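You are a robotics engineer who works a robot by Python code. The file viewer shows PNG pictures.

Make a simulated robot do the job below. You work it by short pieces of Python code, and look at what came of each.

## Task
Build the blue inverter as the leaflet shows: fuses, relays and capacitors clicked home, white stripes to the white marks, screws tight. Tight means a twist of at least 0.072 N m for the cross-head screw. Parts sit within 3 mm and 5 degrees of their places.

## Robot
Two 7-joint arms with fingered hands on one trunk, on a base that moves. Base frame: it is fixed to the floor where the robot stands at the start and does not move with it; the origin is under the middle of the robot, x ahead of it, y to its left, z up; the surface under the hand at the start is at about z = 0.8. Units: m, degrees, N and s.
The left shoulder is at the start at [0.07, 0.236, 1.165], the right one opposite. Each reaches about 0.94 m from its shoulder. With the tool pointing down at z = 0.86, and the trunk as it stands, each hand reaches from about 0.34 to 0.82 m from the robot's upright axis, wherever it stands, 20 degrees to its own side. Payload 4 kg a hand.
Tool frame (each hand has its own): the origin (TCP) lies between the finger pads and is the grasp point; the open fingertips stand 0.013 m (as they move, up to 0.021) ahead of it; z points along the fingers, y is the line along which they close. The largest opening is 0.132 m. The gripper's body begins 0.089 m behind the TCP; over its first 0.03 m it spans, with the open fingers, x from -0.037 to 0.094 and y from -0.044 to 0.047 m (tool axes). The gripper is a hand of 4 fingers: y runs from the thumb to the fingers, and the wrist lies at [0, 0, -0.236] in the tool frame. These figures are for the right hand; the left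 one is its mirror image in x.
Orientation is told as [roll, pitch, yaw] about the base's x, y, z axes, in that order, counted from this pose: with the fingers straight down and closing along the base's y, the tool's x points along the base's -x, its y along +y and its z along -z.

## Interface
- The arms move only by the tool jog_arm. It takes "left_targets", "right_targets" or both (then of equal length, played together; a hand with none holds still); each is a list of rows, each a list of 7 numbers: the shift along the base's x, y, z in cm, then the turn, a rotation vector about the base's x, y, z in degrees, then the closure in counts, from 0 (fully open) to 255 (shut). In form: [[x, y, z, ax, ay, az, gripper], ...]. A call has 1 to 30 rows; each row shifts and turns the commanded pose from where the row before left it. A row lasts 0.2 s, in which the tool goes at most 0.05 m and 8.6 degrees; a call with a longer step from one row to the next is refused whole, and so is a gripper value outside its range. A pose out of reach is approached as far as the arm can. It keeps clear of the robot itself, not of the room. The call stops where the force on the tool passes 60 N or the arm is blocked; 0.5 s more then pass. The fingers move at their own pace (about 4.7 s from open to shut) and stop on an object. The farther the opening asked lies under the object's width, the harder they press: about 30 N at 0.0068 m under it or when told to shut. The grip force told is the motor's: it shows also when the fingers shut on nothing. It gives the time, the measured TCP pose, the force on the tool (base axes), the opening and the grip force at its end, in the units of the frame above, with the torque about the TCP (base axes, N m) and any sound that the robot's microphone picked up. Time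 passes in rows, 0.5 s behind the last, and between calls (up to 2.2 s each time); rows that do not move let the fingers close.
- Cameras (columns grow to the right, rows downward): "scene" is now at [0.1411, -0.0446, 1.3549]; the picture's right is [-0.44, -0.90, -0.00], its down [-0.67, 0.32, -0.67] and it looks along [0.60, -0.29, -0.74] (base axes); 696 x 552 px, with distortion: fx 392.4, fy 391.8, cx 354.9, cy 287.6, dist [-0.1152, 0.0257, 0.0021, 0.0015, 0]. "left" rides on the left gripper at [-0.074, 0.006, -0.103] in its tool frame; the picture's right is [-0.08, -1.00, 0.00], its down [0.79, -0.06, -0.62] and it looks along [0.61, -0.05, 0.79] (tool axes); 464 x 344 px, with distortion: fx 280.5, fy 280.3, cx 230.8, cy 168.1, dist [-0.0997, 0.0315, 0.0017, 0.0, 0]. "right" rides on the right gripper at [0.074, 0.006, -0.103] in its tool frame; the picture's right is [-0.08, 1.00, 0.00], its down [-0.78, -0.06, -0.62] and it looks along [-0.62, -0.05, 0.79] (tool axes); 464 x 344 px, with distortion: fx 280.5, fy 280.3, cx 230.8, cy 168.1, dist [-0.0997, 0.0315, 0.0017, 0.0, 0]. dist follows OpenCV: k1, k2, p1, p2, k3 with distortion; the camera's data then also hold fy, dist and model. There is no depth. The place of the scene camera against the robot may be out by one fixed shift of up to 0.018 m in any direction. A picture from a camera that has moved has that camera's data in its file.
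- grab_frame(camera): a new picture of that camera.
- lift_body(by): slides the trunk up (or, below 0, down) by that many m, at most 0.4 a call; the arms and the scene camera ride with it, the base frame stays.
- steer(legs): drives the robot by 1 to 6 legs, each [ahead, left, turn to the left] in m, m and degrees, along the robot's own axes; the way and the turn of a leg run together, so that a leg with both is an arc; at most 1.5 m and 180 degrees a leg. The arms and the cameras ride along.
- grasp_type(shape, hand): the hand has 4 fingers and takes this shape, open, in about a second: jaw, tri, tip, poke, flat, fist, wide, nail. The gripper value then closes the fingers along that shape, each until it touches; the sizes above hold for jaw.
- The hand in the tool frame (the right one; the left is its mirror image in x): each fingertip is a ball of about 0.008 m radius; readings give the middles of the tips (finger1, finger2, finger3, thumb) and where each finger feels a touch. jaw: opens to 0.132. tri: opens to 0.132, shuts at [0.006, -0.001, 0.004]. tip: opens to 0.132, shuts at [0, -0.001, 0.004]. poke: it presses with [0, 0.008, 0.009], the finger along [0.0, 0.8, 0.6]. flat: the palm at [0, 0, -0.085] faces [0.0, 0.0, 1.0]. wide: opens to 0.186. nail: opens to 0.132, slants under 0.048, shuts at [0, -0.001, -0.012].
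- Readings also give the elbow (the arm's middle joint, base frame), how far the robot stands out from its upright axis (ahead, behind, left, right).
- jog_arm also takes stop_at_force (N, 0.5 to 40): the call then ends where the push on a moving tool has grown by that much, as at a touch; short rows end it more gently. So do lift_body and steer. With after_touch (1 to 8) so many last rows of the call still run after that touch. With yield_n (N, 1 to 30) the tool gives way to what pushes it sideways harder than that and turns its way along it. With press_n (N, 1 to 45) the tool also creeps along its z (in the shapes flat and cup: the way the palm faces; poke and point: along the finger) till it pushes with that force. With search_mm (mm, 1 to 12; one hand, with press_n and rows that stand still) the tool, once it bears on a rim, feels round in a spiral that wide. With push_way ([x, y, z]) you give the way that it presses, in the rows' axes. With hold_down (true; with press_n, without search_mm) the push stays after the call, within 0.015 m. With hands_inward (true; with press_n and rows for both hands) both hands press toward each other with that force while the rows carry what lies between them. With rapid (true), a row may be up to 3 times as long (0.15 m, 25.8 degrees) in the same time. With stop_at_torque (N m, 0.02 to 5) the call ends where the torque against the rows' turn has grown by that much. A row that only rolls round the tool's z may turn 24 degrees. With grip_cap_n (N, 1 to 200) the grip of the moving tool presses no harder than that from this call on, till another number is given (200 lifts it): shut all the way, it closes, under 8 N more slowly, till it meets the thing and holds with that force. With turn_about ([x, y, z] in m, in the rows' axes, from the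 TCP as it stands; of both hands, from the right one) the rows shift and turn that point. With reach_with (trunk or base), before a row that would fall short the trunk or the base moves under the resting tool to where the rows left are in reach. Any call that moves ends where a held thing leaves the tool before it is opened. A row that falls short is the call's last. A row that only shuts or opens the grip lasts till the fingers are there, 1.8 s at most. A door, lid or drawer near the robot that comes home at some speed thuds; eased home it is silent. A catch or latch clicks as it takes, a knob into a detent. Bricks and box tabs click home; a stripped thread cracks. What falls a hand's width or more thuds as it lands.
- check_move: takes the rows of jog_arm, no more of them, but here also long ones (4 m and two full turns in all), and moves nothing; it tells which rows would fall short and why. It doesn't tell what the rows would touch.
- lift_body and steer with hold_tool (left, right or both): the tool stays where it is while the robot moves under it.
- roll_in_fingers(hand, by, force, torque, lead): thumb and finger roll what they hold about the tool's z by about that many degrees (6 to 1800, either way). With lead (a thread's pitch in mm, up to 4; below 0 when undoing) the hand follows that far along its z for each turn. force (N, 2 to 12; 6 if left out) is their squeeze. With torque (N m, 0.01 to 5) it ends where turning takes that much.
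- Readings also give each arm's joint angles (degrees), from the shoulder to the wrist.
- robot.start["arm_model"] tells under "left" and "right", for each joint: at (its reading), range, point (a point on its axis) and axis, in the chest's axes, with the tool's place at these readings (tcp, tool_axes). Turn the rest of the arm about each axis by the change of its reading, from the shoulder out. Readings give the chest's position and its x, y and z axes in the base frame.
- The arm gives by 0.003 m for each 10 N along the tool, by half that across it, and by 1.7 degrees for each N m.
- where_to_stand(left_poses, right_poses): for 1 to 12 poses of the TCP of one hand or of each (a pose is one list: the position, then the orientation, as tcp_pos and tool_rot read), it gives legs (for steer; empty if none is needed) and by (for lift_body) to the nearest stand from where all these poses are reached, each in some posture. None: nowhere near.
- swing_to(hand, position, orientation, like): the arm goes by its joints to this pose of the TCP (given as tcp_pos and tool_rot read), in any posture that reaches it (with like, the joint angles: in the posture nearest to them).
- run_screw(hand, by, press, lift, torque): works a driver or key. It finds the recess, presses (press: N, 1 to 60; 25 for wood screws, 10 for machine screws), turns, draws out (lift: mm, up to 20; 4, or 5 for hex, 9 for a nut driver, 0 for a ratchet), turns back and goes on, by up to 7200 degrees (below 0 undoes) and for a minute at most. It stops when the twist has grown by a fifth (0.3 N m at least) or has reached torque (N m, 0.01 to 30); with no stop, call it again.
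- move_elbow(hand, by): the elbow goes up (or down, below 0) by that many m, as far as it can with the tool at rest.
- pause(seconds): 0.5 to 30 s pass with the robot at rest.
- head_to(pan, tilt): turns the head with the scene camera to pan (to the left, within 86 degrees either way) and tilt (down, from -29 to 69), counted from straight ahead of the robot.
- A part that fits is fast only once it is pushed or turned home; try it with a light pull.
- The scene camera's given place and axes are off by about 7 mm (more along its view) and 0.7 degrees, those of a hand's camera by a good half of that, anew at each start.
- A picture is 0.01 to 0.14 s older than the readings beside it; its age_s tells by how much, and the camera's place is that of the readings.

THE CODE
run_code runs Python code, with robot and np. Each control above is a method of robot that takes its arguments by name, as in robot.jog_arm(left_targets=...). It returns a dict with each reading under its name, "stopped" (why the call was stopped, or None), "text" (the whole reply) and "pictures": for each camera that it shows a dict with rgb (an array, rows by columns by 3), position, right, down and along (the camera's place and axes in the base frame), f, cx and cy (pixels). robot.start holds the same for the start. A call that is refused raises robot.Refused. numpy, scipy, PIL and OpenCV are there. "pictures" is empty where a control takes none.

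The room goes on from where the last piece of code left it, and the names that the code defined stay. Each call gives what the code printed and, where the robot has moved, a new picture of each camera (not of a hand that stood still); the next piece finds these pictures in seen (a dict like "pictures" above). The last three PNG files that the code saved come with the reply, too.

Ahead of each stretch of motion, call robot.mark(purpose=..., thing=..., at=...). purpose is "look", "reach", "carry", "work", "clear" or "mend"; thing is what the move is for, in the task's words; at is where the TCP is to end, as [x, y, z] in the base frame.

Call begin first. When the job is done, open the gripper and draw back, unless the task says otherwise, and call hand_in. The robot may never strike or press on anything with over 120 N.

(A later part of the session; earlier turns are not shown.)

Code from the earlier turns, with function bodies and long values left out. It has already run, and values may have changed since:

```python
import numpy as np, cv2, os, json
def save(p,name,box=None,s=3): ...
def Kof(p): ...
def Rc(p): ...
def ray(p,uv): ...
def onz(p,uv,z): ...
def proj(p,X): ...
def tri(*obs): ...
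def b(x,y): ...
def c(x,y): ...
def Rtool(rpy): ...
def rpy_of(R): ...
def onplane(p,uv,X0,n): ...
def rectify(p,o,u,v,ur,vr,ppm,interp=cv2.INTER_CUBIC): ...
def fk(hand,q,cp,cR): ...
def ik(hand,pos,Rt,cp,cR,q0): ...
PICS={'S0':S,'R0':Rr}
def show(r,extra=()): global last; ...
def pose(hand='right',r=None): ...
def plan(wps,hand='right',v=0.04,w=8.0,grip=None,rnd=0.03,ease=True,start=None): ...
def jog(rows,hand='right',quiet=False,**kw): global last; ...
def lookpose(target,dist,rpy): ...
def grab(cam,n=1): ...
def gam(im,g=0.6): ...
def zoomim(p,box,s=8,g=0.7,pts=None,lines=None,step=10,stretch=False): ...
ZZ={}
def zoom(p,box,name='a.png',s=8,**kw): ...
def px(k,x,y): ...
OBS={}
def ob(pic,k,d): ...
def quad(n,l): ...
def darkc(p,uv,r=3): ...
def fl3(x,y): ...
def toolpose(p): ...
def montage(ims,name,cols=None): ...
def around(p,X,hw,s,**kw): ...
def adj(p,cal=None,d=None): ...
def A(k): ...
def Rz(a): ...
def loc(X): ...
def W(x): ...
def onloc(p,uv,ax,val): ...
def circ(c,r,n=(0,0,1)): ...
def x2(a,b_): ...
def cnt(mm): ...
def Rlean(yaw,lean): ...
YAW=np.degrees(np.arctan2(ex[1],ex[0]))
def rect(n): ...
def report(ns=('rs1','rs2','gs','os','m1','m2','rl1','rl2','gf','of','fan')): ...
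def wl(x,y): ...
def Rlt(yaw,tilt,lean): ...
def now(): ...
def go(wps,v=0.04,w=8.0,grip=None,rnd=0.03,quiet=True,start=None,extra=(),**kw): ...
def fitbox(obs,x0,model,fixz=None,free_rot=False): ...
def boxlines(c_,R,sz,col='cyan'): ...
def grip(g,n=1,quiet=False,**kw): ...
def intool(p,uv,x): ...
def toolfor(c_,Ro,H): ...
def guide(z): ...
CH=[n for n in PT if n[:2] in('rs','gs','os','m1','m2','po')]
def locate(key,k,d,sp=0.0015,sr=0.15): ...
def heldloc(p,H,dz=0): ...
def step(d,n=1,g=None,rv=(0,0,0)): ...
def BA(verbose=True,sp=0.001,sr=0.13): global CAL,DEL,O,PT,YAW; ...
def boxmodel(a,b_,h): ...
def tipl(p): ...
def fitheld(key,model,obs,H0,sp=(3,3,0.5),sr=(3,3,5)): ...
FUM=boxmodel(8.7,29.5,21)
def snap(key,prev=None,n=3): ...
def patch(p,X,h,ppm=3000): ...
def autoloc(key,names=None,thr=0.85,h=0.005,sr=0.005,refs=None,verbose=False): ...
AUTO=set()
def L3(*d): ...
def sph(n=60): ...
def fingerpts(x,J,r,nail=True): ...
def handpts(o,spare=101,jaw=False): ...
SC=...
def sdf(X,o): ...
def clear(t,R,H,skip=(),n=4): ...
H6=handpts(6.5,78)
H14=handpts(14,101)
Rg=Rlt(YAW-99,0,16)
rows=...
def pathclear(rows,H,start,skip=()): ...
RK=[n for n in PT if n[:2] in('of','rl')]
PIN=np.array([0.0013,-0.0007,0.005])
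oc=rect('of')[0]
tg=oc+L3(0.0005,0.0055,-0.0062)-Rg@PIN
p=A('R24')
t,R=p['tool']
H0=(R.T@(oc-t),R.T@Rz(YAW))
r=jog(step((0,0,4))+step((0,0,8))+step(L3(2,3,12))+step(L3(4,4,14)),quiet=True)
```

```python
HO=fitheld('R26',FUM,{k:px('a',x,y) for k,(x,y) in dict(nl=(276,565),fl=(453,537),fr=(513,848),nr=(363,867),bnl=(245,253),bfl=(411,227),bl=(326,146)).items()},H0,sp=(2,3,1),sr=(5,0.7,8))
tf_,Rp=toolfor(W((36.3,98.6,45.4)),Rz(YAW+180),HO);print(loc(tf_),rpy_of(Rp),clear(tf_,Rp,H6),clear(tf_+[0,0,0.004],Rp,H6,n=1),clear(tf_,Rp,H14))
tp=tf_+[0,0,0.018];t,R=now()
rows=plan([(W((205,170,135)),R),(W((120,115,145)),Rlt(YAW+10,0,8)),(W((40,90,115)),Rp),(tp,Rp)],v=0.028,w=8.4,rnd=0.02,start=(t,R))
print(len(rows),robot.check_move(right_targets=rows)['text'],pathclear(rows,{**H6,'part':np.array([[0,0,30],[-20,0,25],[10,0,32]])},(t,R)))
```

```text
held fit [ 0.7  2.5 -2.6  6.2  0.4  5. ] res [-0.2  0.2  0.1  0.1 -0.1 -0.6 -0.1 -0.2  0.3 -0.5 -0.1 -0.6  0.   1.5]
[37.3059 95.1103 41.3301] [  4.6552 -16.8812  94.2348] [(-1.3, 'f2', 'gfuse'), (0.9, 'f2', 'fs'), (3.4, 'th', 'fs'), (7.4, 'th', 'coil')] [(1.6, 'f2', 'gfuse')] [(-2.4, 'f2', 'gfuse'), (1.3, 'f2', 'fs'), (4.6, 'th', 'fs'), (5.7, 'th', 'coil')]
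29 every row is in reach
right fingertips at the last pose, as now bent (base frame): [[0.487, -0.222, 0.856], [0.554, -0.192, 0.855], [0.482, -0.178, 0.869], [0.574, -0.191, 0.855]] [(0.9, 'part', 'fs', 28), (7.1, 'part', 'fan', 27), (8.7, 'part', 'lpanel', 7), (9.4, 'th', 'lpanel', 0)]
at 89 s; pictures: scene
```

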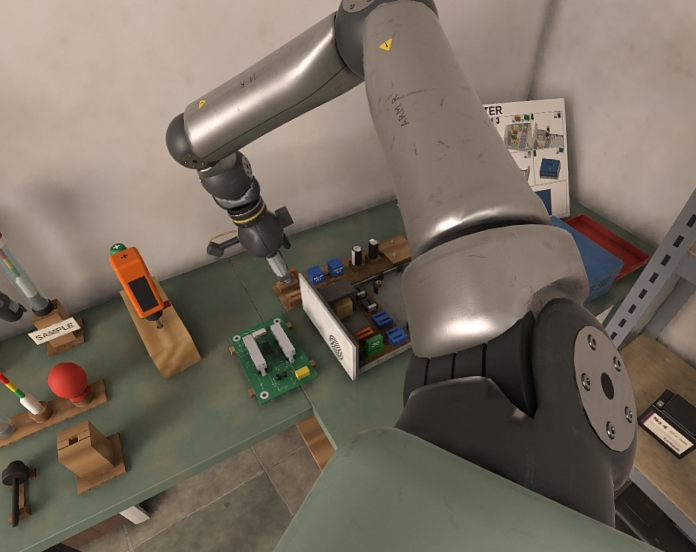

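```python
FUM2=boxmodel(8.9,29.8,21.3);FUM2['bl']=(0,10.8,-31.8)
HO=fitheld('R26',FUM2,{k:px('a',x,y) for k,(x,y) in dict(nl=(276,565),fl=(453,537),fr=(513,848),nr=(363,867),bnl=(245,253),bfl=(411,227),bl=(326,146)).items()},H0,sp=(1,3,0.8),sr=(5,0.7,8))
tf_,Rp=toolfor(W((36.3,98.6,45.7)),Rz(YAW+180),HO);tp=tf_+[0,0,0.019]
rows=plan([(W((205,170,140)),R),(W((120,115,150)),Rlt(YAW+10,0,8)),(W((40,88,115)),Rp),(tp,Rp)],v=0.028,w=8.4,rnd=0.02,start=(t,R))
r=jog(rows,quiet=True)
snap('R27',n=4);p=autoloc('R27');heldloc(p,HO,31.8);t,R=p['tool']
zoom(p,(130,20,340,210),'a.png',s=6,lines=boxlines(t+R@HO[0],R@HO[1],(8.9,29.8,21.3)),pts=[PT[n] for n in CH],g=.6)
```

```text
held fit [-0.5  2.4 -1.2  6.2  0.1  4.9] res [-0.3  0.2  0.2  0.1  0.  -0.5 -0.1 -0.1  0.2 -0.3  0.  -0.4 -0.   1. ]
t 95.2 [0.5627, -0.194, 0.8607] [4.7, -16.6, 94.2] F [0.2, -0.1, 0.3] open 0.0057 None
autoloc 15 [-0.9 -0.8  0.2] [-0.02  0.08 -0.01] res [0.1 0.1 0.6 0.3 3.1 1.7 7.9 0.3 8.4 0.8 0.7 0.2 0.5 0.3 0.2]
held top [34.7 98.6 63.4] bottom [34.5 98.7 31.6] rot [  -0.1   -0.3 -179.9]
at 95 s; pictures: scene, right, a.png
```

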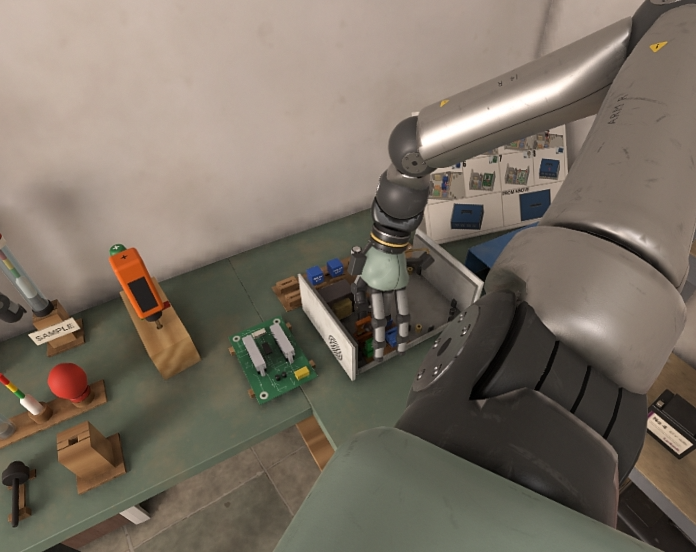

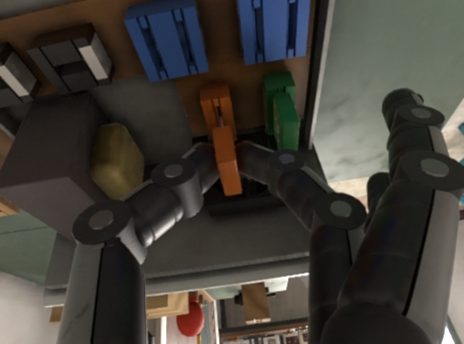

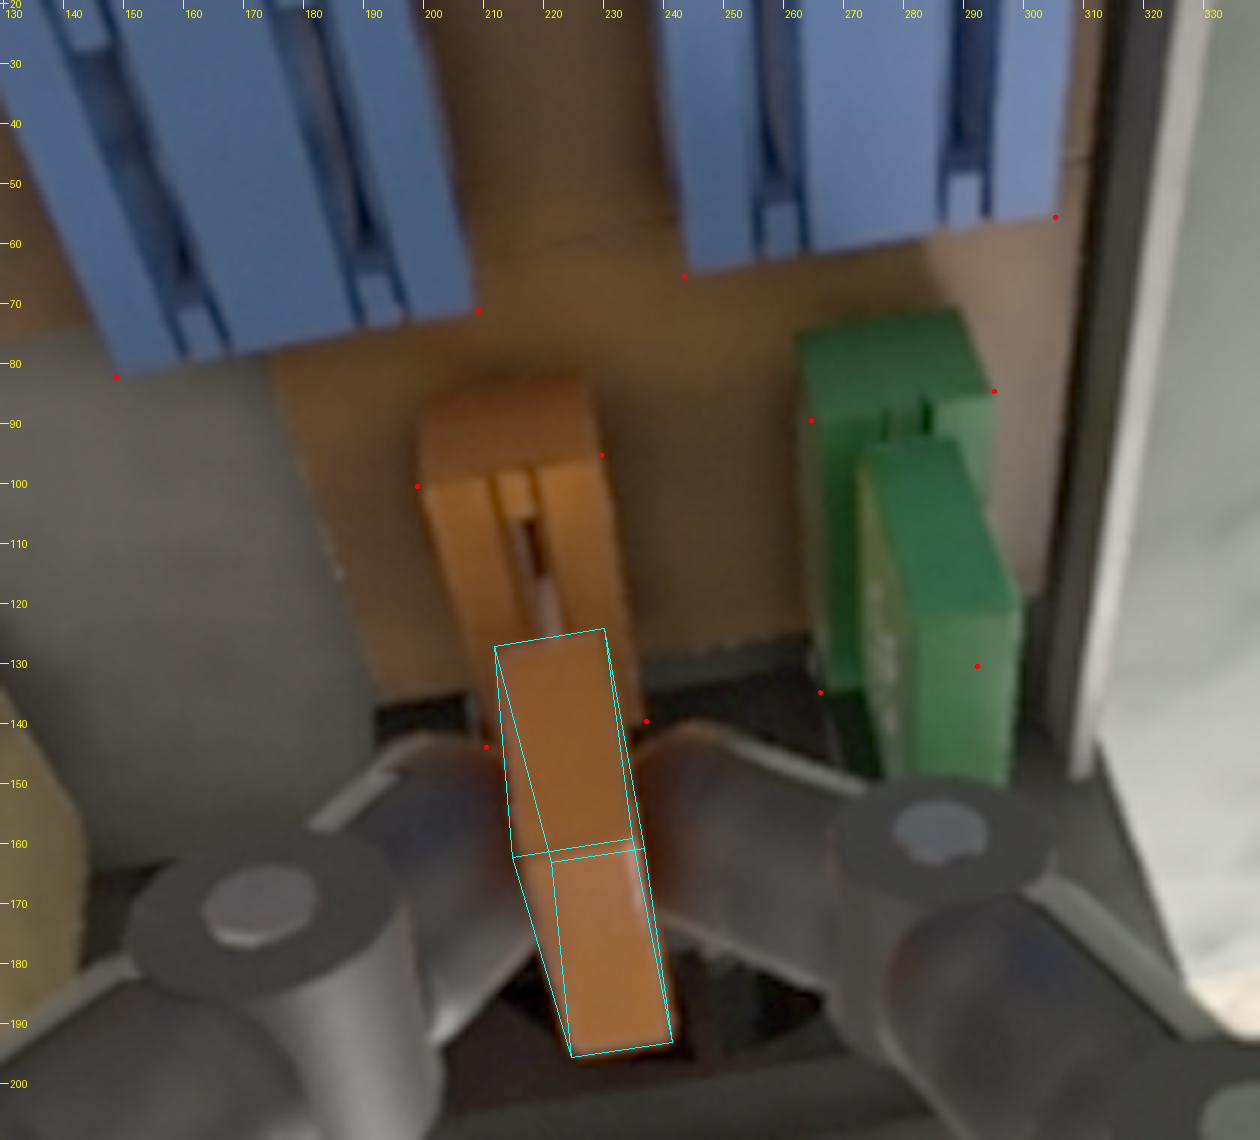

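```python
print(onloc(p,px('a',544,578),2,31.6),onloc(p,px('a',521,517),2,24.4),onloc(p,px('a',511,472),2,24.4),loc(p['position']),loc(t+R@(HO[0]+HO[1]@np.array(FUM2['bl'])/1000)))
q=A('R12');print(onloc(q,(198.7,38.8),2,24.4),onloc(q,(206,87.5),2,24.4))
zoom(p,(195,85,245,135),'a.png',s=16,lines=[W(np.array([[36.3,81,24.4],[36.3,110,24.4]]))],g=.6)
```

```text
[34.7193 87.2313 31.6   ] [36.05   86.4091 24.4   ] [36.0468 81.2113 24.4   ] [ 27.5492 -13.636  136.9168] [34.5433 87.8664 31.6135]
[36.5328 86.2674 24.4   ] [ 36.5797 110.7452  24.4   ]
at 95 s; pictures: a.png
```

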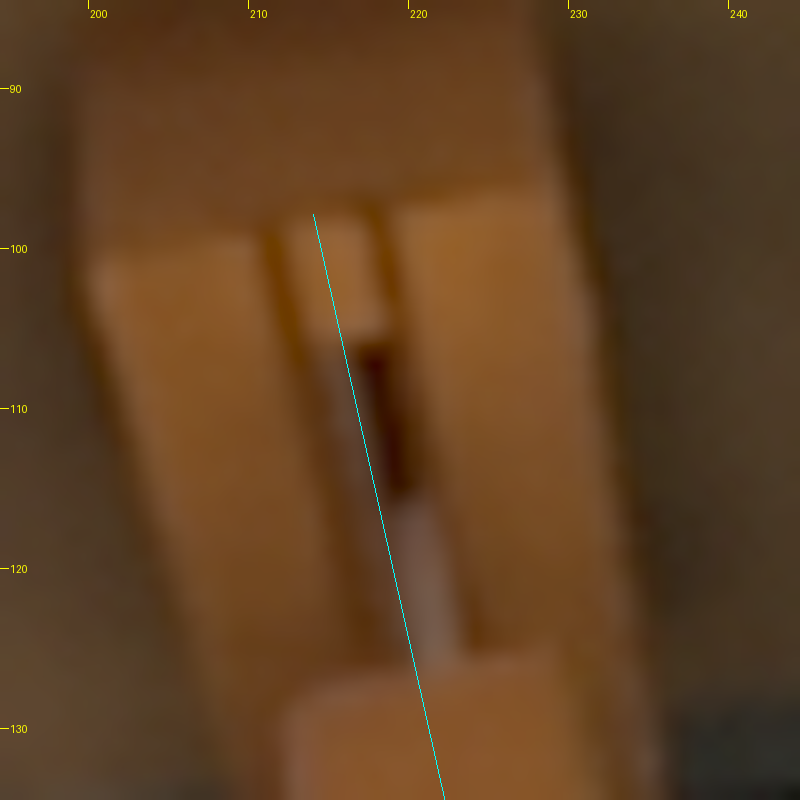

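```python
r=jog(step(L3(1.3,0.2,-4),2)+step((0,0,-10),5),stop_at_force=10)
snap('R28');CH=[n for n in CH if not n.startswith('gs') and n not in('os_nl','os_fl')];p=autoloc('R28');heldloc(p,HO,31.8);t,R=p['tool']
zoom(p,(160,70,320,210),'a.png',s=6,lines=boxlines(t+R@HO[0],R@HO[1],(8.9,29.8,21.3)),pts=[PT[n] for n in CH],g=.6)
```

```text
time: 96.9
right_tcp_pos: [0.567, -0.1939, 0.8492]
right_tool_rot: [4.7, -16.6, 94.2]
right_force: [-1.3, 0.0, 5.6]
right_ft_torque: [0.02, 0.06, 0.02]
right_opening: 0.0059
right_grip_force: 20.0
right_shape: tip
right_fingertips: [[0.0228, 0.0772, 0.0037], [0.0006, 0.0098, 0.0046], [-0.0224, 0.0789, 0.0042], [0.0001, -0.0099, 0.0029]]
right_touch: [-, [-0.0003, 0.0057, 0.0037], -, [0.0004, -0.0038, 0.0032]]
right_joint angles: [22.5, 120.0, -52.8, 122.7, -42.6, 23.7, -36.8]
right_elbow: [0.3933, -0.4112, 1.3118]
right joints allow a turn about the tool's z of: [210.0, -140.0]
autoloc 12 [ 0.2 -1.3 -0.8] [-0.01  0.26 -0.03] res [0.8 0.9 1.3 0.5 3.3 6.2 1.  1.1 0.1 0.5 0.5 0.2]
held top [37.  97.8 51.8] bottom [36.8 97.9 20. ] rot [  -0.2   -0.4 -179.8]
at 97 s; pictures: scene, right, a.png
```

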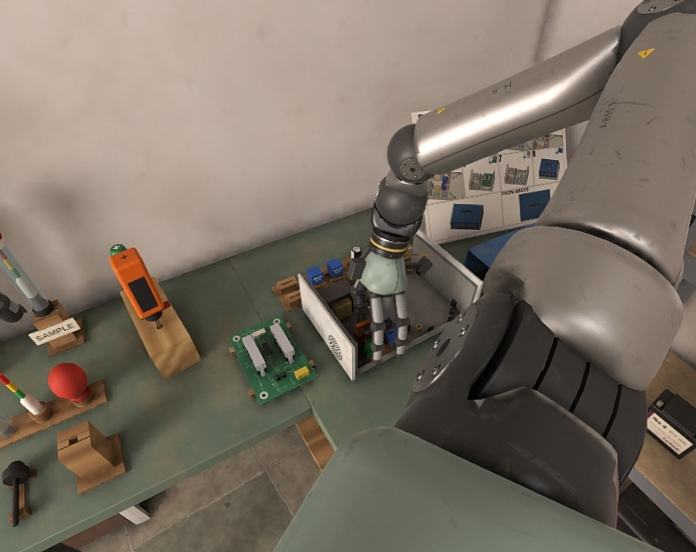

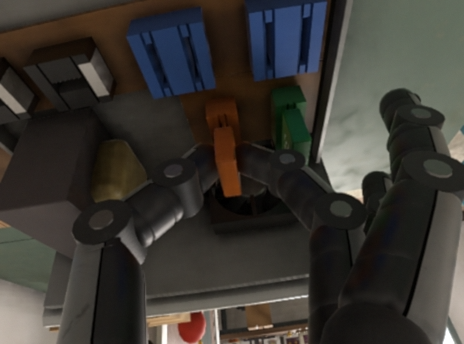

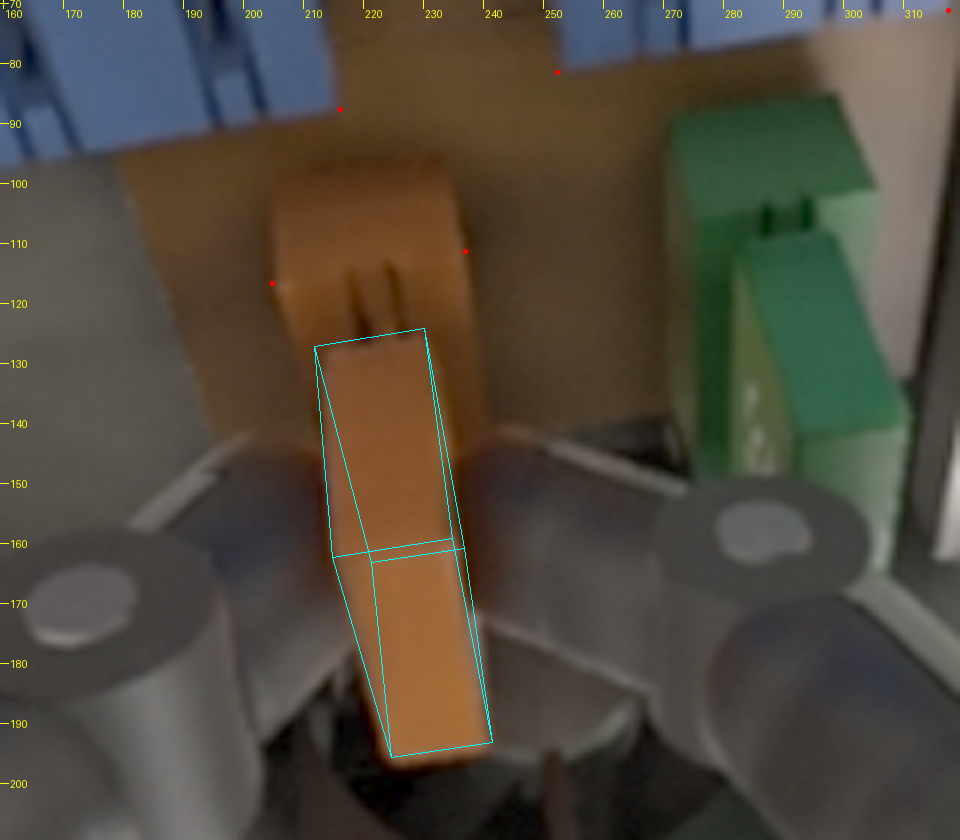

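```python
robot.mark(purpose='work',thing='click the orange fuse home',at=list(tf_))
r=jog(step((-0.3,0,0))+step((0,0,0),6),press_n=21,push_way=[0,0,-1])
snap('R29');p=autoloc('R29');heldloc(p,HO,21.3);t,R=p['tool']
zoom(p,(160,70,320,210),'a.png',s=6,lines=boxlines(t+R@HO[0],R@HO[1],(8.9,29.8,21.3))[:1]+boxlines(W((36.3,98.6,45.7)),Rz(YAW),(8.9,29.8,21.3),'yellow')+boxlines(W((2.2,98.6,45.7)),Rz(YAW),(8.9,29.8,21.3),'yellow'),pts=[PT[n] for n in CH],g=.6)
```

```text
time: 98.7
right_tcp_pos: [0.5661, -0.193, 0.8422]
right_tool_rot: [4.7, -16.7, 94.2]
right_force: [-0.4, -0.1, 17.4]
right_mean force: [-1.12, -1.34, 15.45]
right_ft_torque: [0.03, 0.21, 0.05]
right_opening: 0.0067
right_grip_force: 20.1
right_shape: tip
right_fingertips: [[0.0228, 0.0772, 0.0037], [0.0006, 0.0098, 0.0046], [-0.0224, 0.0789, 0.0042], [0.0004, -0.0099, 0.0011]]
right_touch: [-, [0.0003, 0.0048, 0.0037], -, [0.0005, -0.0036, 0.0024]]
right_joint angles: [22.1, 119.1, -53.2, 122.2, -42.2, 23.0, -37.1]
right_elbow: [0.3945, -0.4111, 1.3085]
right joints allow a turn about the tool's z of: [210.0, -140.0]
heard: snap
autoloc 13 [ 0.6 -0.1 -0.6] [-0.02  0.23 -0.06] res [1.8 0.3 0.8 1.8 0.5 3.7 8.6 1.1 0.8 0.1 0.7 0.6 0.4]
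held top [37.3 98.4 45.3] bottom [37.2 98.5 24. ] rot [  -0.3   -0.3 -179.9]
at 99 s; pictures: scene, right, a.png
```

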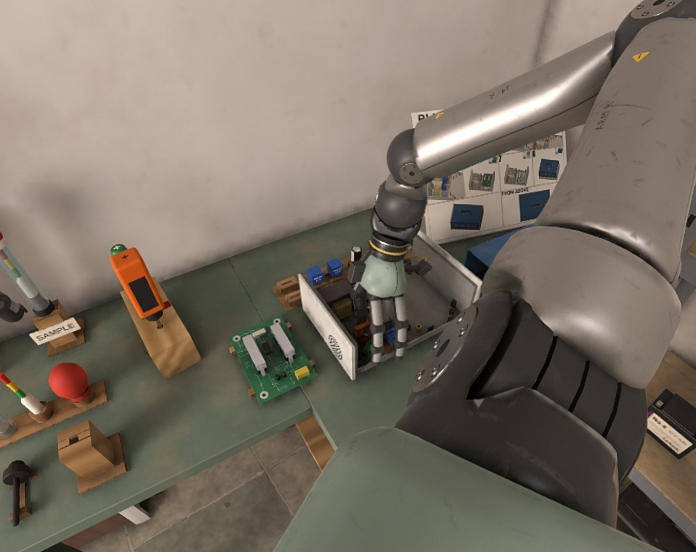

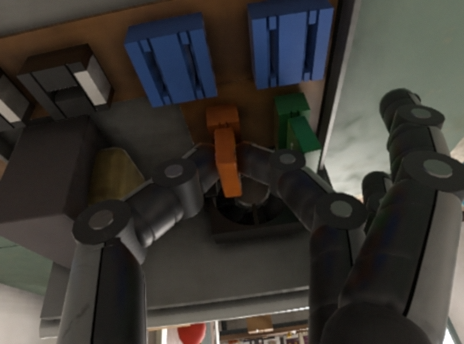

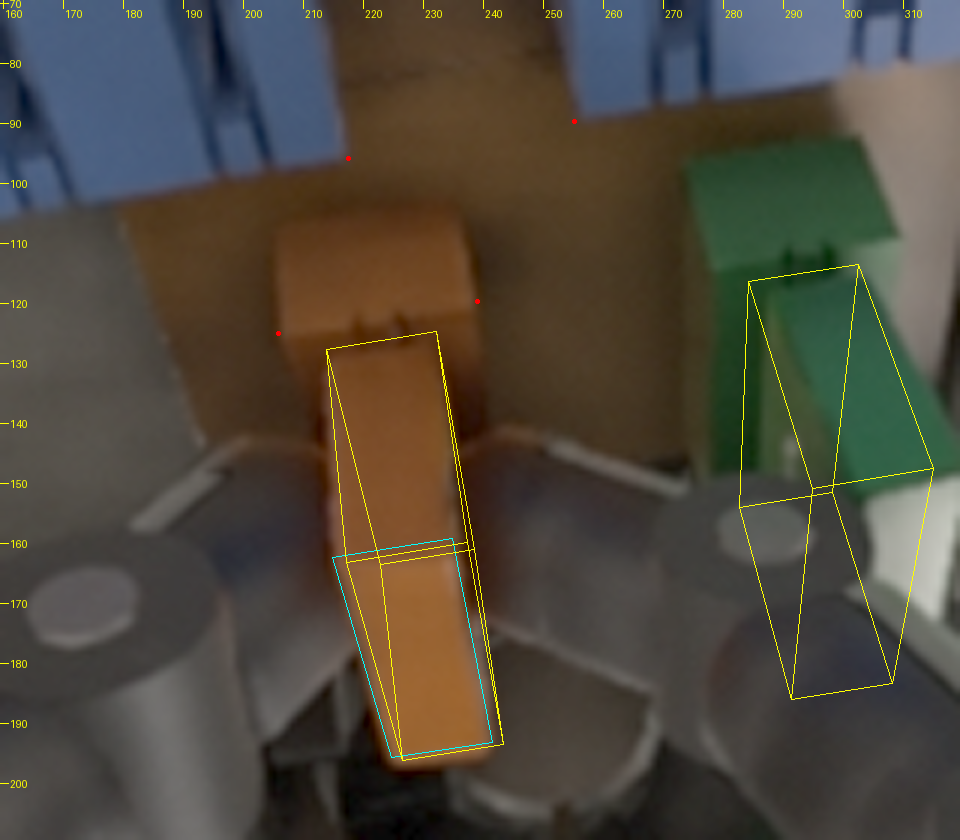

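```python
robot.mark(purpose='work',thing='light pull on the orange fuse',at=list(tf_))
r=jog(step((0,0,0),5),press_n=3,push_way=[0,0,1])
snap('R30');p=autoloc('R30');heldloc(p,HO,21.3)
FB=boxlines(W((36.3,98.6,45.7)),Rz(YAW),(8.9,29.8,21.3),'yellow')+boxlines(W((2.2,98.6,45.7)),Rz(YAW),(8.9,29.8,21.3),'yellow')
zoom(p,(160,70,340,210),'a.png',s=6,lines=FB,g=.6)
if r['right_mean force'][2]<-1.5:
    robot.mark(purpose='clear',thing='orange fuse',at=list(W((45,85,85))))
    r=jog(step(L3(1.2,0,0),2,g=cnt(13.5))+step(L3(0.6,0,0),1,g=cnt(13.5)),quiet=True)
    if r['right_grip_force']<1:
        r=jog(step((0,0,4))+step((0,0,9))+step(L3(3,-4,14))+step(L3(4,-6,12)))
        snap('R31',n=4);p=autoloc('R31');zoom(p,(0,0,340,210),'b.png',s=4.5,lines=FB,g=.6)
```

```text
time: 99.9
right_tcp_pos: [0.5652, -0.1944, 0.8459]
right_tool_rot: [5.2, -16.5, 94.2]
right_force: [0.0, 1.2, -4.5]
right_mean force: [-0.16, 1.42, -1.6]
right_ft_torque: [-0.05, 0.05, 0.0]
right_opening: 0.006
right_grip_force: 20.0
right_shape: tip
right_fingertips: [[0.0228, 0.0772, 0.0037], [0.0006, 0.0098, 0.0046], [-0.0224, 0.0789, 0.0042], [0.0, -0.0105, 0.0034]]
right_touch: [-, [0.0002, 0.0054, 0.004], -, [-0.0004, -0.0038, 0.0027]]
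right_joint angles: [22.3, 119.6, -52.7, 122.7, -42.7, 23.4, -36.6]
right_elbow: [0.3958, -0.4156, 1.3101]
right joints allow a turn about the tool's z of: [210.0, -140.0]
autoloc 13 [-0.6  0.1 -0.3] [0.03 0.09 0.05] res [1.5 0.6 0.6 1.  0.4 3.5 7.9 1.  1.  0.1 0.6 0.5 0.4]
held top [36.8 98.8 47.9] bottom [36.6 98.8 26.6] rot [  -0.1   -0.6 -179.9]
t 102.6 [0.5671, -0.1935, 0.847] [5.0, -16.6, 94.1] F [-0.7, 0.6, 0.3] open 0.0139 None
time: 103.9
right_tcp_pos: [0.5759, -0.2027, 0.8851]
right_tool_rot: [5.0, -16.6, 94.1]
right_force: [-0.1, -0.2, 0.1]
right_ft_torque: [-0.01, 0.0, 0.01]
right_opening: 0.0137
right_grip_force: 0.0
right_shape: tip
right_fingertips: [[0.0226, 0.098, -0.0085], [0.0003, 0.0148, 0.0046], [-0.0226, 0.0986, -0.0086], [-0.0005, -0.0174, 0.0038]]
right_joint angles: [23.5, 123.7, -49.7, 121.6, -45.3, 29.5, -37.1]
right_elbow: [0.3757, -0.4112, 1.3286]
right joints allow a turn about the tool's z of: [210.0, -140.0]
autoloc 15 [-0.5 -0.2  0.4] [ 0.06  0.15 -0.02] res [0.3 0.3 0.2 0.2 0.4 1.3 4.1 0.3 0.7 0.1 0.3 0.3 0.2 0.4 0.1]
at 104 s; pictures: scene, right, a.png, b.png
```

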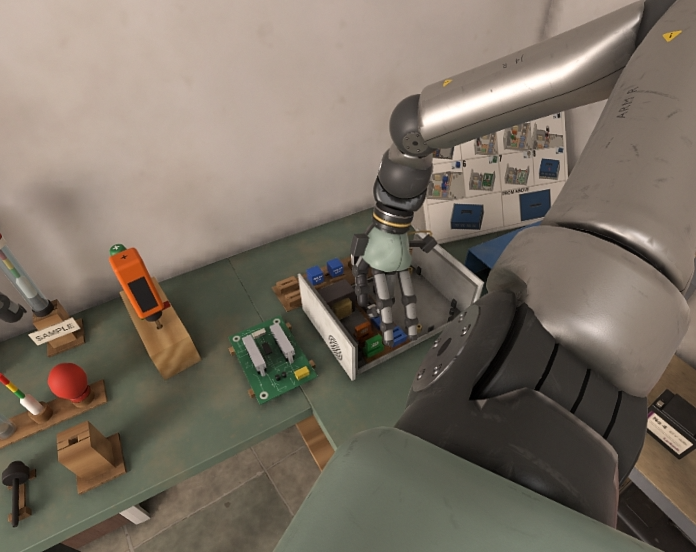

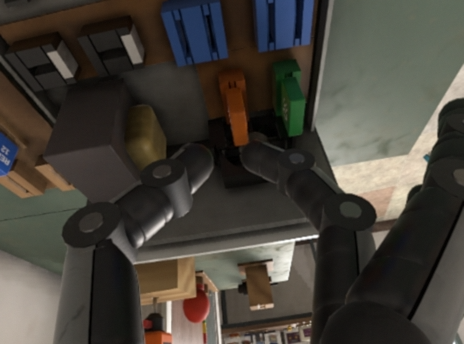

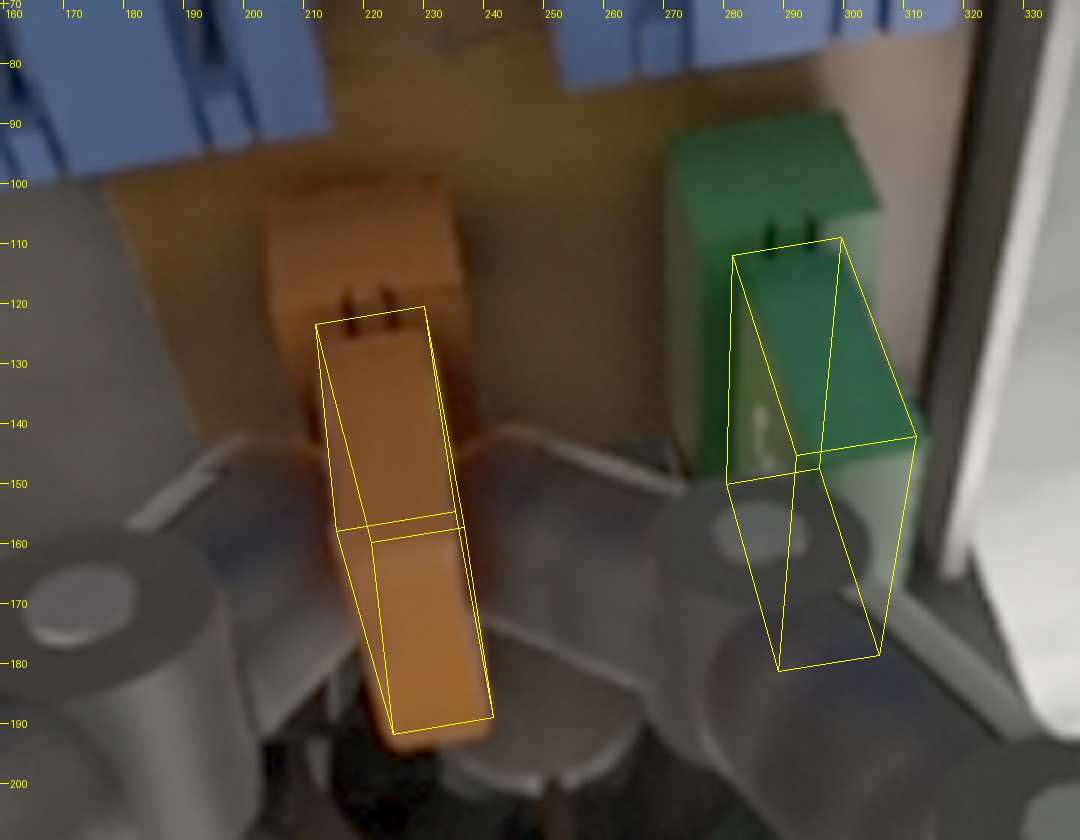

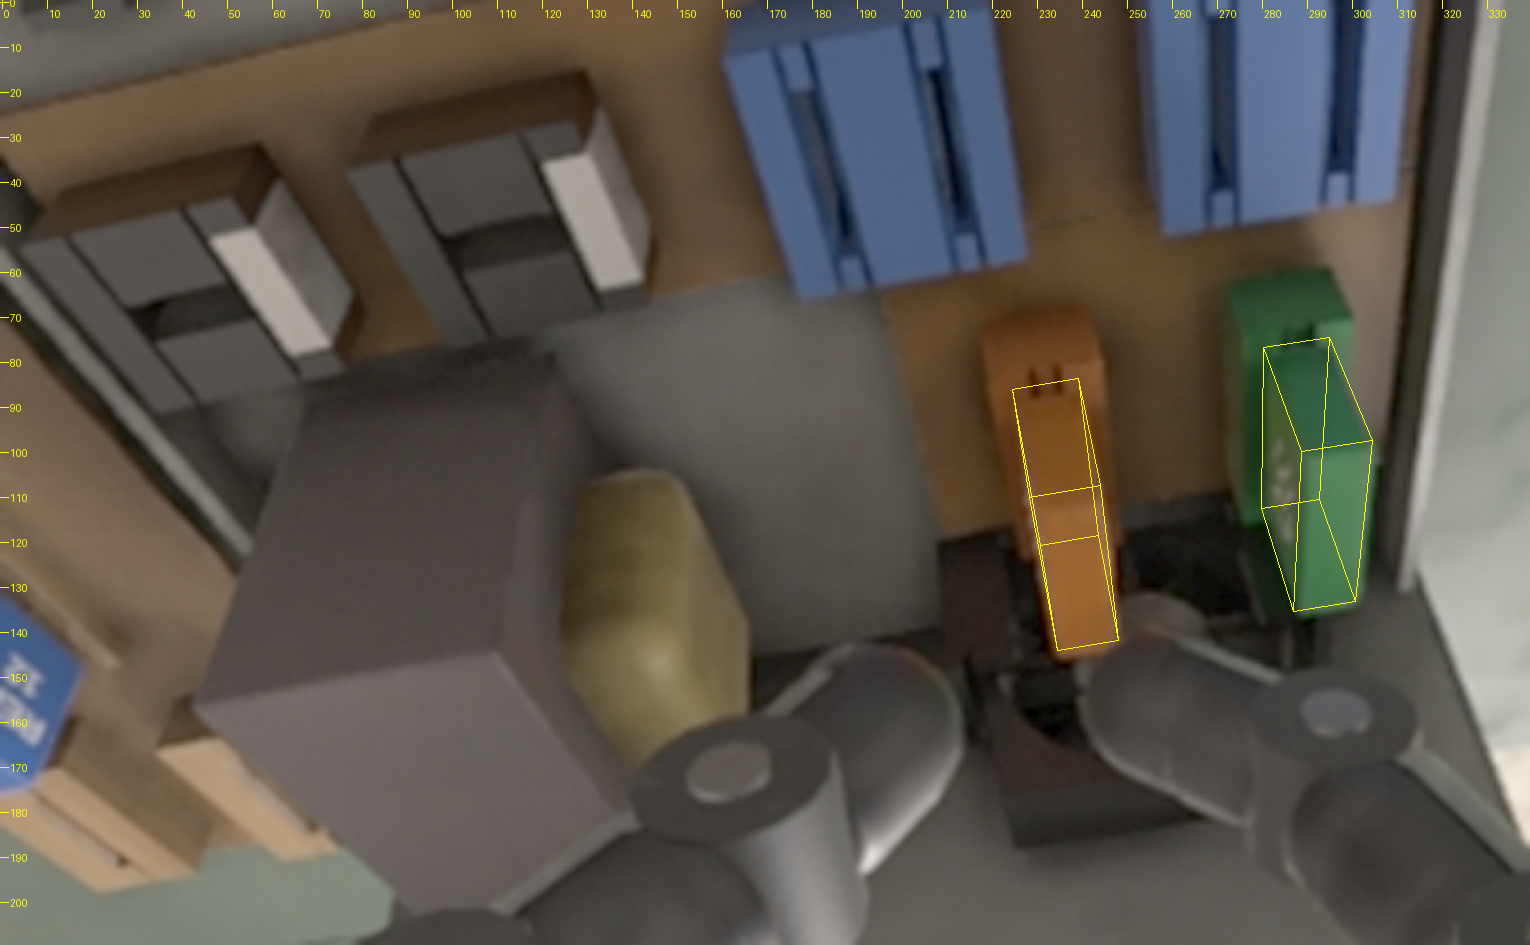

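```python
ob('R31','b',{**quad('cs1',[(575,120),(650,301),None,(349,170)]),**quad('cs2',[(237,195),(347,375),(160,415),(22,245)]),**quad('m1',[(586,151),(645,283),(594,293),(540,161)]),**quad('m2',[(253,227),(334,346),(290,356),(210,235)]),**quad('rs2',[None,(1029,260),(797,302),(724,60)]),**quad('rs1',[None,(1397,199),(1162,239),None]),'tr_nr':(497,652),'tr_fr':(195,705)});AUTO.discard('R31')
ZZ['m']=((110,50),10);ob('R4','m',{**quad('cs1',[(950,585),(975,835),None,(630,600)]),**quad('cs2',[(470,612),(525,865),(210,882),(152,633)])})
ZZ['m']=((205,0),6);ob('R5','m',{**quad('cs1',[(1302,322),(1255,490),(1061,510),(1100,345)]),**quad('cs2',[(988,360),(962,526),(770,548),(785,380)])})
for n in OBS:
    if n.startswith('cs') and len(OBS[n])>1:
        g=tri(*[(A(k),uv) for k,uv in OBS[n].items()]);PT[n]=g[0];print(n,loc(g[0]).round(1),np.abs(g[1]).max())
q=A('R5');print([onloc(q,px('m',*xy),2,21.3).round(1) for xy in [(1125,430),(1237,422),(822,464),(933,457),(822,450),(822,478)]])
print('cap',[onloc(q,px('m',*xy),2,52.3).round(1) for xy in [(93,273),(300,268),(196,166),(196,380),(110,273),(229,228),(289,220),(298,308),(238,316)]])
print('cap foot',onloc(q,px('m',175,52),1,-8.8),onloc(A('R3'),(232,213.7),0,210))
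CH=[n for n in PT if n[:2] in('rs','m1','m2','po','cs') or n in('tr_nr','tr_fr')]
SC['ofuse']=((31.8,83.5,0),(40.8,113.5,46));SC['cs']=((81,36,0),(150,62,24))
H32=handpts(32);H18=handpts(17,78);H27=handpts(27)
for yaw in range(-135,226,15):
    R=Rlt(YAW+yaw,0,0);s=f'{yaw:5d}'
    for nm,c_,skip,add in [('cap1',(220,1.2,45.5),('cap1',),None),('cap1 alone',(220,1.2,45.5),('cap1','cap2'),None),('cap2',(220,-41,45.5),('cap2',),None),('cap2 alone',(220,-41,45.5),('cap1','cap2'),None),('far',(135.7,49.2,52),(),None),('far 2nd',(135.7,49.2,52),(),(95.6,49.2)),('near',(95.6,49.2,52),(),None),('near 2nd',(95.6,49.2,52),(),(135.7,49.2))]:
        if add: SC['tmp']=(add,10,59)
        t=W(c_)-R@PIN;s+=f'  {nm} {min(clear(t,R,H32 if c_[0]>200 else H27,skip,1)[0][0],clear(t,R,H18,skip,1)[0][0]):5.1f}';SC.pop('tmp',None)
    print(s)
```

```text
cs1_nr [82.3 37.5 23.2] 0.3
cs1_nl [82.4 60.6 24.4] 0.2
cs1_fr [108.6  37.1  23.9] 0.3
cs2_nr [122.4  37.6  23.2] 0.4
cs2_nl [122.3  61.3  24.8] 0.8
cs2_fl [149.1  60.8  25.4] 1.5
cs2_fr [148.8  36.9  24.3] 0.3
[array([101.1,  51.1,  21.3]), array([85.9, 51.8, 21.3]), array([141.6,  51. ,  21.3]), array([126.7,  51.9,  21.3]), array([141.9,  48.9,  21.3]), array([141.4,  53.1,  21.3])]
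cap [array([230.3,  -0.4,  52.3]), array([209.2,   2.3,  52.3]), array([218.3,  -9.5,  52.3]), array([221.5,  12.9,  52.3]), array([228.6,  -0.2,  52.3]), array([215.9,  -2.9,  52.3]), array([209.8,  -2.8,  52.3]), array([209.8,   6.5,  52.3]), array([216.1,   6.5,  52.3])]
cap foot [219.9066  -8.8     10.4852] [210.       1.351   13.2762]
 -135  cap1   9.1  cap1 alone  17.4  cap2  10.4  cap2 alone  24.8  far  -4.2  far 2nd  -4.2  near  11.7  near 2nd  10.2
 -120  cap1  16.0  cap1 alone  23.0  cap2  17.1  cap2 alone  26.2  far  -1.3  far 2nd  -1.3  near  16.7  near 2nd   1.9
 -105  cap1  21.4  cap1 alone  29.0  cap2  22.4  cap2 alone  28.6  far  -3.9  far 2nd  -3.9  near  17.4  near 2nd  -2.4
  -90  cap1  24.6  cap1 alone  31.9  cap2  27.1  cap2 alone  31.9  far   6.2  far 2nd  -3.0  near  13.7  near 2nd  -4.6
  -75  cap1  19.9  cap1 alone  30.1  cap2  23.9  cap2 alone  29.6  far   8.1  far 2nd  -0.8  near   0.3  near 2nd  -4.0
  -60  cap1  14.5  cap1 alone  23.8  cap2  18.6  cap2 alone  24.7  far   8.1  far 2nd   1.8  near  -8.1  near 2nd  -8.1
  -45  cap1   7.8  cap1 alone  17.8  cap2  11.7  cap2 alone  23.0  far   4.6  far 2nd   4.6  near -12.5  near 2nd -12.5
  -30  cap1   0.8  cap1 alone   7.4  cap2   2.9  cap2 alone   4.9  far  -4.4  far 2nd  -4.4  near -16.1  near 2nd -16.1
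  -15  cap1  -2.3  cap1 alone   3.5  cap2  -2.7  cap2 alone   2.1  far -12.5  far 2nd -12.5  near -10.4  near 2nd -10.4
    0  cap1  -3.3  cap1 alone   6.1  cap2  -5.0  cap2 alone   5.7  far -16.3  far 2nd -16.3  near -17.3  near 2nd -17.3
   15  cap1  -0.8  cap1 alone   3.0  cap2  -3.9  cap2 alone   1.9  far  -9.5  far 2nd  -9.5  near  -5.0  near 2nd  -5.0
   30  cap1   1.0  cap1 alone   1.0  cap2   0.4  cap2 alone   3.4  far -15.7  far 2nd -15.7  near  -3.5  near 2nd  -3.5
   45  cap1   3.2  cap1 alone   3.2  cap2   9.1  cap2 alone  18.0  far  -8.9  far 2nd  -8.9  near  -3.2  near 2nd  -3.2
   60  cap1  -2.8  cap1 alone  -2.8  cap2  16.0  cap2 alone  17.8  far  -3.6  far 2nd  -3.6  near  -1.0  near 2nd  -1.0
   75  cap1  14.2  cap1 alone  14.2  cap2  17.5  cap2 alone  17.5  far   5.6  far 2nd  -2.4  near   0.9  near 2nd  -2.2
   90  cap1  16.6  cap1 alone  16.6  cap2  20.7  cap2 alone  20.7  far   9.4  far 2nd  -4.6  near   6.4  near 2nd  -3.0
  105  cap1  17.6  cap1 alone  17.6  cap2   5.0  cap2 alone   5.0  far  12.7  far 2nd  -4.0  near   4.3  near 2nd  -0.8
  120  cap1  17.4  cap1 alone  17.4  cap2  -3.7  cap2 alone  -3.7  far   8.0  far 2nd  -0.7  near  -1.8  near 2nd  -1.8
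  135  cap1   5.0  cap1 alone   5.0  cap2  -2.7  cap2 alone  -2.7  far   2.8  far 2nd   2.8  near  -4.2  near 2nd  -4.2
  150  cap1   2.9  cap1 alone  12.0  cap2  -3.7  cap2 alone  -3.7  far  -2.2  far 2nd  -2.2  near  -6.1  near 2nd  -6.1
  165  cap1  -2.7  cap1 alone   4.3  cap2  -2.3  cap2 alone   0.4  far  -4.9  far 2nd  -4.9  near  -4.8  near 2nd  -4.8
  180  cap1  -5.0  cap1 alone  10.1  cap2  -3.3  cap2 alone  21.2  far  -6.9  far 2nd  -6.9  near  -2.6  near 2nd  -2.6
  195  cap1  -3.9  cap1 alone  11.0  cap2  -0.8  cap2 alone  24.1  far  -6.9  far 2nd  -6.9  near   3.9  near 2nd   3.9
  210  cap1   0.4  cap1 alone  13.1  cap2   2.3  cap2 alone  24.2  far  -5.2  far 2nd  -5.2  near   6.3  near 2nd   6.3
  225  cap1   9.1  cap1 alone  17.4  cap2  10.4  cap2 alone  24.8  far  -4.2  far 2nd  -4.2  near  11.7  near 2nd  10.2
at 104 s; pictures: none, as the robot has not moved
```

```python
H34=handpts(34)
Rg=Rlt(YAW+100,0,0);tg=W((220,1.2,72))-Rg@PIN
robot.mark(purpose='reach',thing='first capacitor',at=list(W((220,1.2,50))))
st=now();rows=plan([(W((110,45,105)),Rlt(YAW+93,2,8)),(W((205,5,100)),Rg),(tg,Rg)],v=0.028,w=6,rnd=0.025,start=st,grip=cnt(34))
tx=robot.check_move(right_targets=rows)['text'];pc=pathclear(rows,H34,st);print(len(rows),tx,pc)
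if tx.startswith('every') and pc[0][0]>5:
    r=jog(rows,quiet=True);snap('R32',n=4);p=autoloc('R32',['cap1','cap2','post2','post3']+[n for n in PT if n[:3] in('rl2','rl1','m2_','cs2')],verbose=True,h=0.007)
    zoom(p,(100,0,464,230),'a.png',s=4,pts=[PT[n] for n in ['cap1','cap2','post2']+RK],lines=[circ(PT['cap1'],0.0105)],g=.7)
```

```text
10 every row is in reach
right fingertips at the last pose, as now bent (base frame): [[0.672, -0.311, 0.886], [0.743, -0.263, 0.872], [0.656, -0.267, 0.886], [0.773, -0.253, 0.874]] [(16.1, 'th', 'cap1', 9), (16.1, 'th', 'trafo', 1), (18.0, 'th', 'trafo', 0), (19.1, 'th', 'cap1', 8)]
t 106.4 [0.758, -0.2594, 0.876] [0.1, -0.1, 108.1] F [-0.1, -0.4, -0.9] open 0.0323 None
cap1 R5 0.93 0.8 -0.9
m2_nr R5 0.94 0.5 -1.9
m2_fr R5 0.87 0.5 -1.9
rl2_nr R5 0.98 0.8 -0.6
rl2_nl R5 0.94 0.5 -1.2
rl2_fl R5 0.98 0.8 -0.8
rl2_fr R5 0.98 0.8 -0.8
rl1_nr R5 0.95 0.6 -1.0
rl1_fr R5 0.91 0.5 -1.9
cs2_nr R5 0.96 0.2 -1.1
autoloc 10 [-0.9  1.4 -0.7] [ 0.13  0.02 -0.19] res [0.2 0.6 0.6 0.6 0.2 0.2 0.2 0.2 0.9 0.5]
at 106 s; pictures: scene, right, a.png
```

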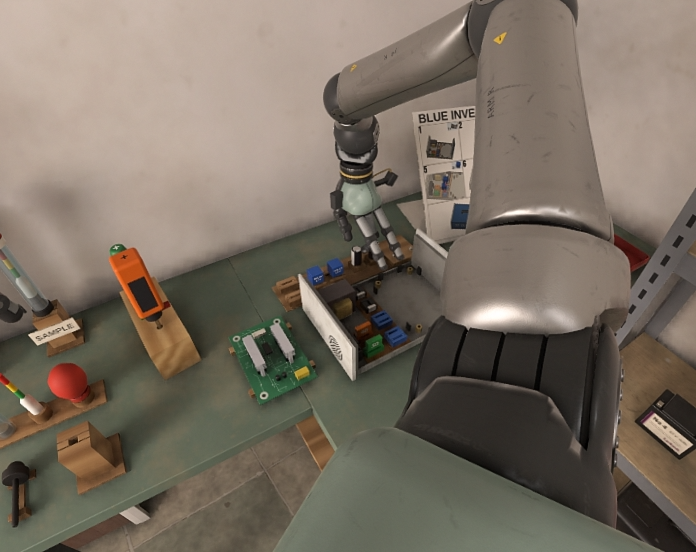

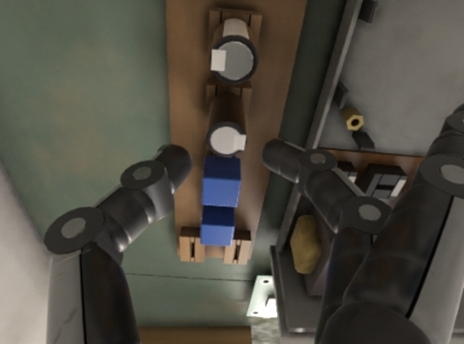

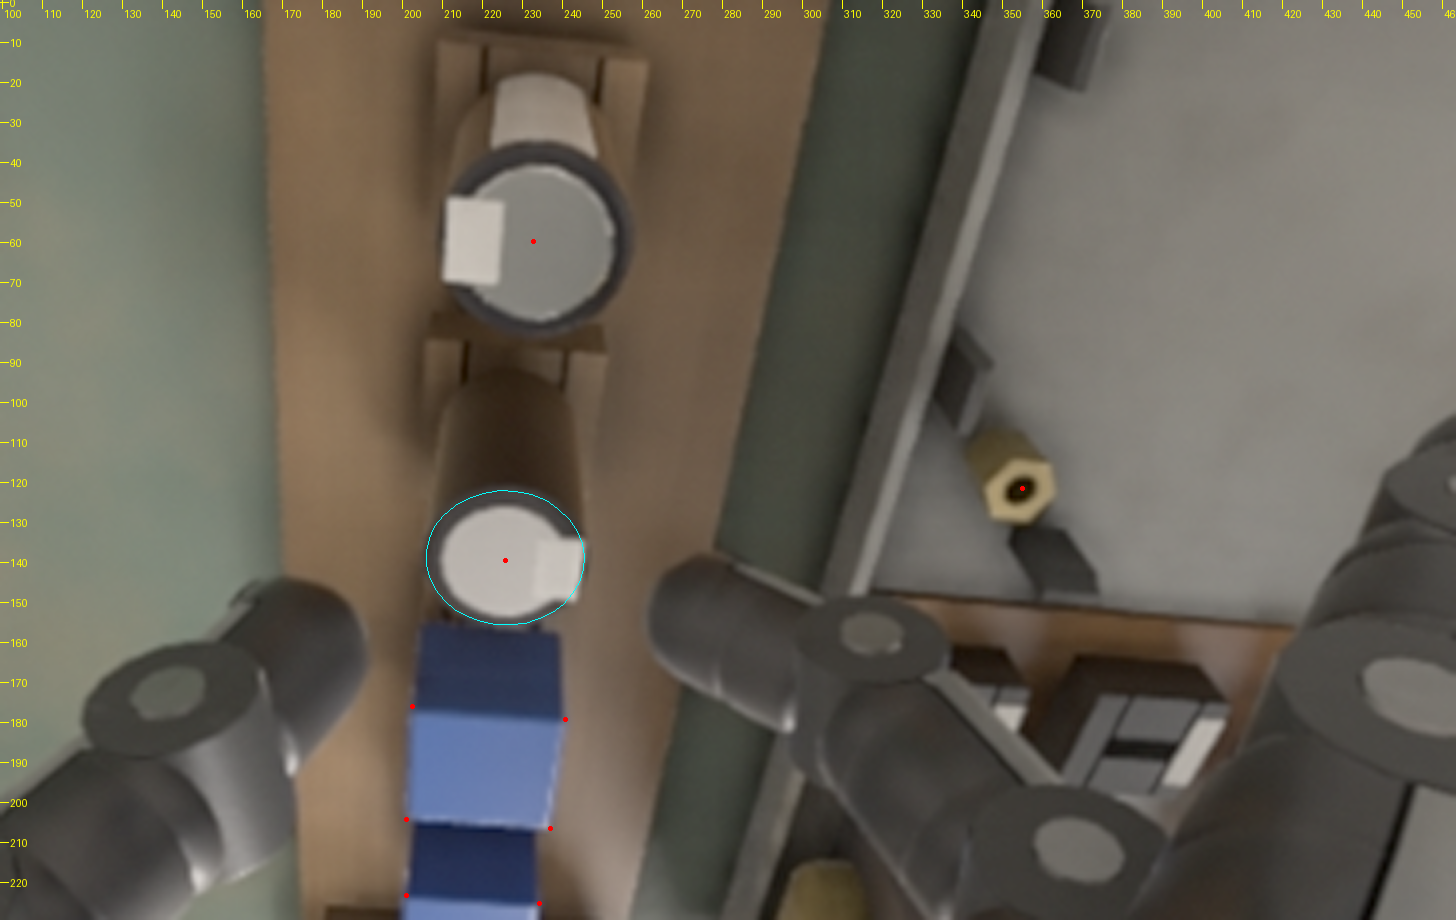

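```python
cc=PT['cap1'];tg=cc+[0,0,-0.008]-Rg@PIN
r=go([(tg,Rg)],v=0.008,start=p['tool'],stop_at_force=3)
CR=['cap2','post2']+[n for n in PT if n[:3] in('rl2','rl1')]
snap('R33','R32');p=autoloc('R33',CR+['cap1'],h=0.007);t,R=p['tool'];print(loc(t+R@PIN)-loc(cc))
zoom(p,(150,20,330,230),'a.png',s=4,lines=[circ(PT['cap1'],0.0105)],g=.7)
if not r['stopped'] and 'right_touch' not in r and np.linalg.norm((t+R@PIN-cc)[:2])<0.002:
    r=grip(255,grip_cap_n=18)
    snap('R34','R33');p=autoloc('R34',CR,h=0.007);zoom(p,(170,90,280,210),'b.png',s=7,g=.6,lines=[circ(PT['cap1'],0.0105)])
```

```text
t 108.2 [0.758, -0.2591, 0.8515] [-0.2, 0.4, 108.3] F [-0.6, -0.2, -0.2] open 0.0323 None
autoloc 5 [ 1.3 -1.  -1.3] [-0.01 -0.01 -0.07] res [0.5 0.2 0.3 0.3 0.2]
[ 0.9539 -0.6653 -6.574 ]
time: 109.7
right_tcp_pos: [0.7577, -0.2592, 0.8516]
right_tool_rot: [-0.2, 0.3, 108.3]
right_force: [-0.8, -0.2, 0.2]
right_mean force: [0.05, -0.2, 0.32]
right_ft_torque: [0.0, -0.01, 0.03]
right_opening: 0.0164
right_grip_force: 17.6
right_shape: tip
right_fingertips: [[0.0229, 0.091, -0.003], [-0.0001, 0.015, 0.0042], [-0.0229, 0.092, -0.004], [0.0, -0.0176, 0.003]]
right_touch: [-, [0.0017, 0.0102, 0.0048], -, [0.0002, -0.0116, 0.0031]]
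right_joint angles: [-25.9, 120.1, -12.6, 86.4, -49.5, 28.7, -58.9]
right_elbow: [0.4961, -0.3171, 1.3031]
right joints allow a turn about the tool's z of: [240.0, -140.0]
autoloc 4 [ 1.6 -1.7 -0.8] [ 0.02 -0.01 -0.02] res [0.4 0.2 0.1 0.3]
at 110 s; pictures: scene, right, a.png, b.png
```

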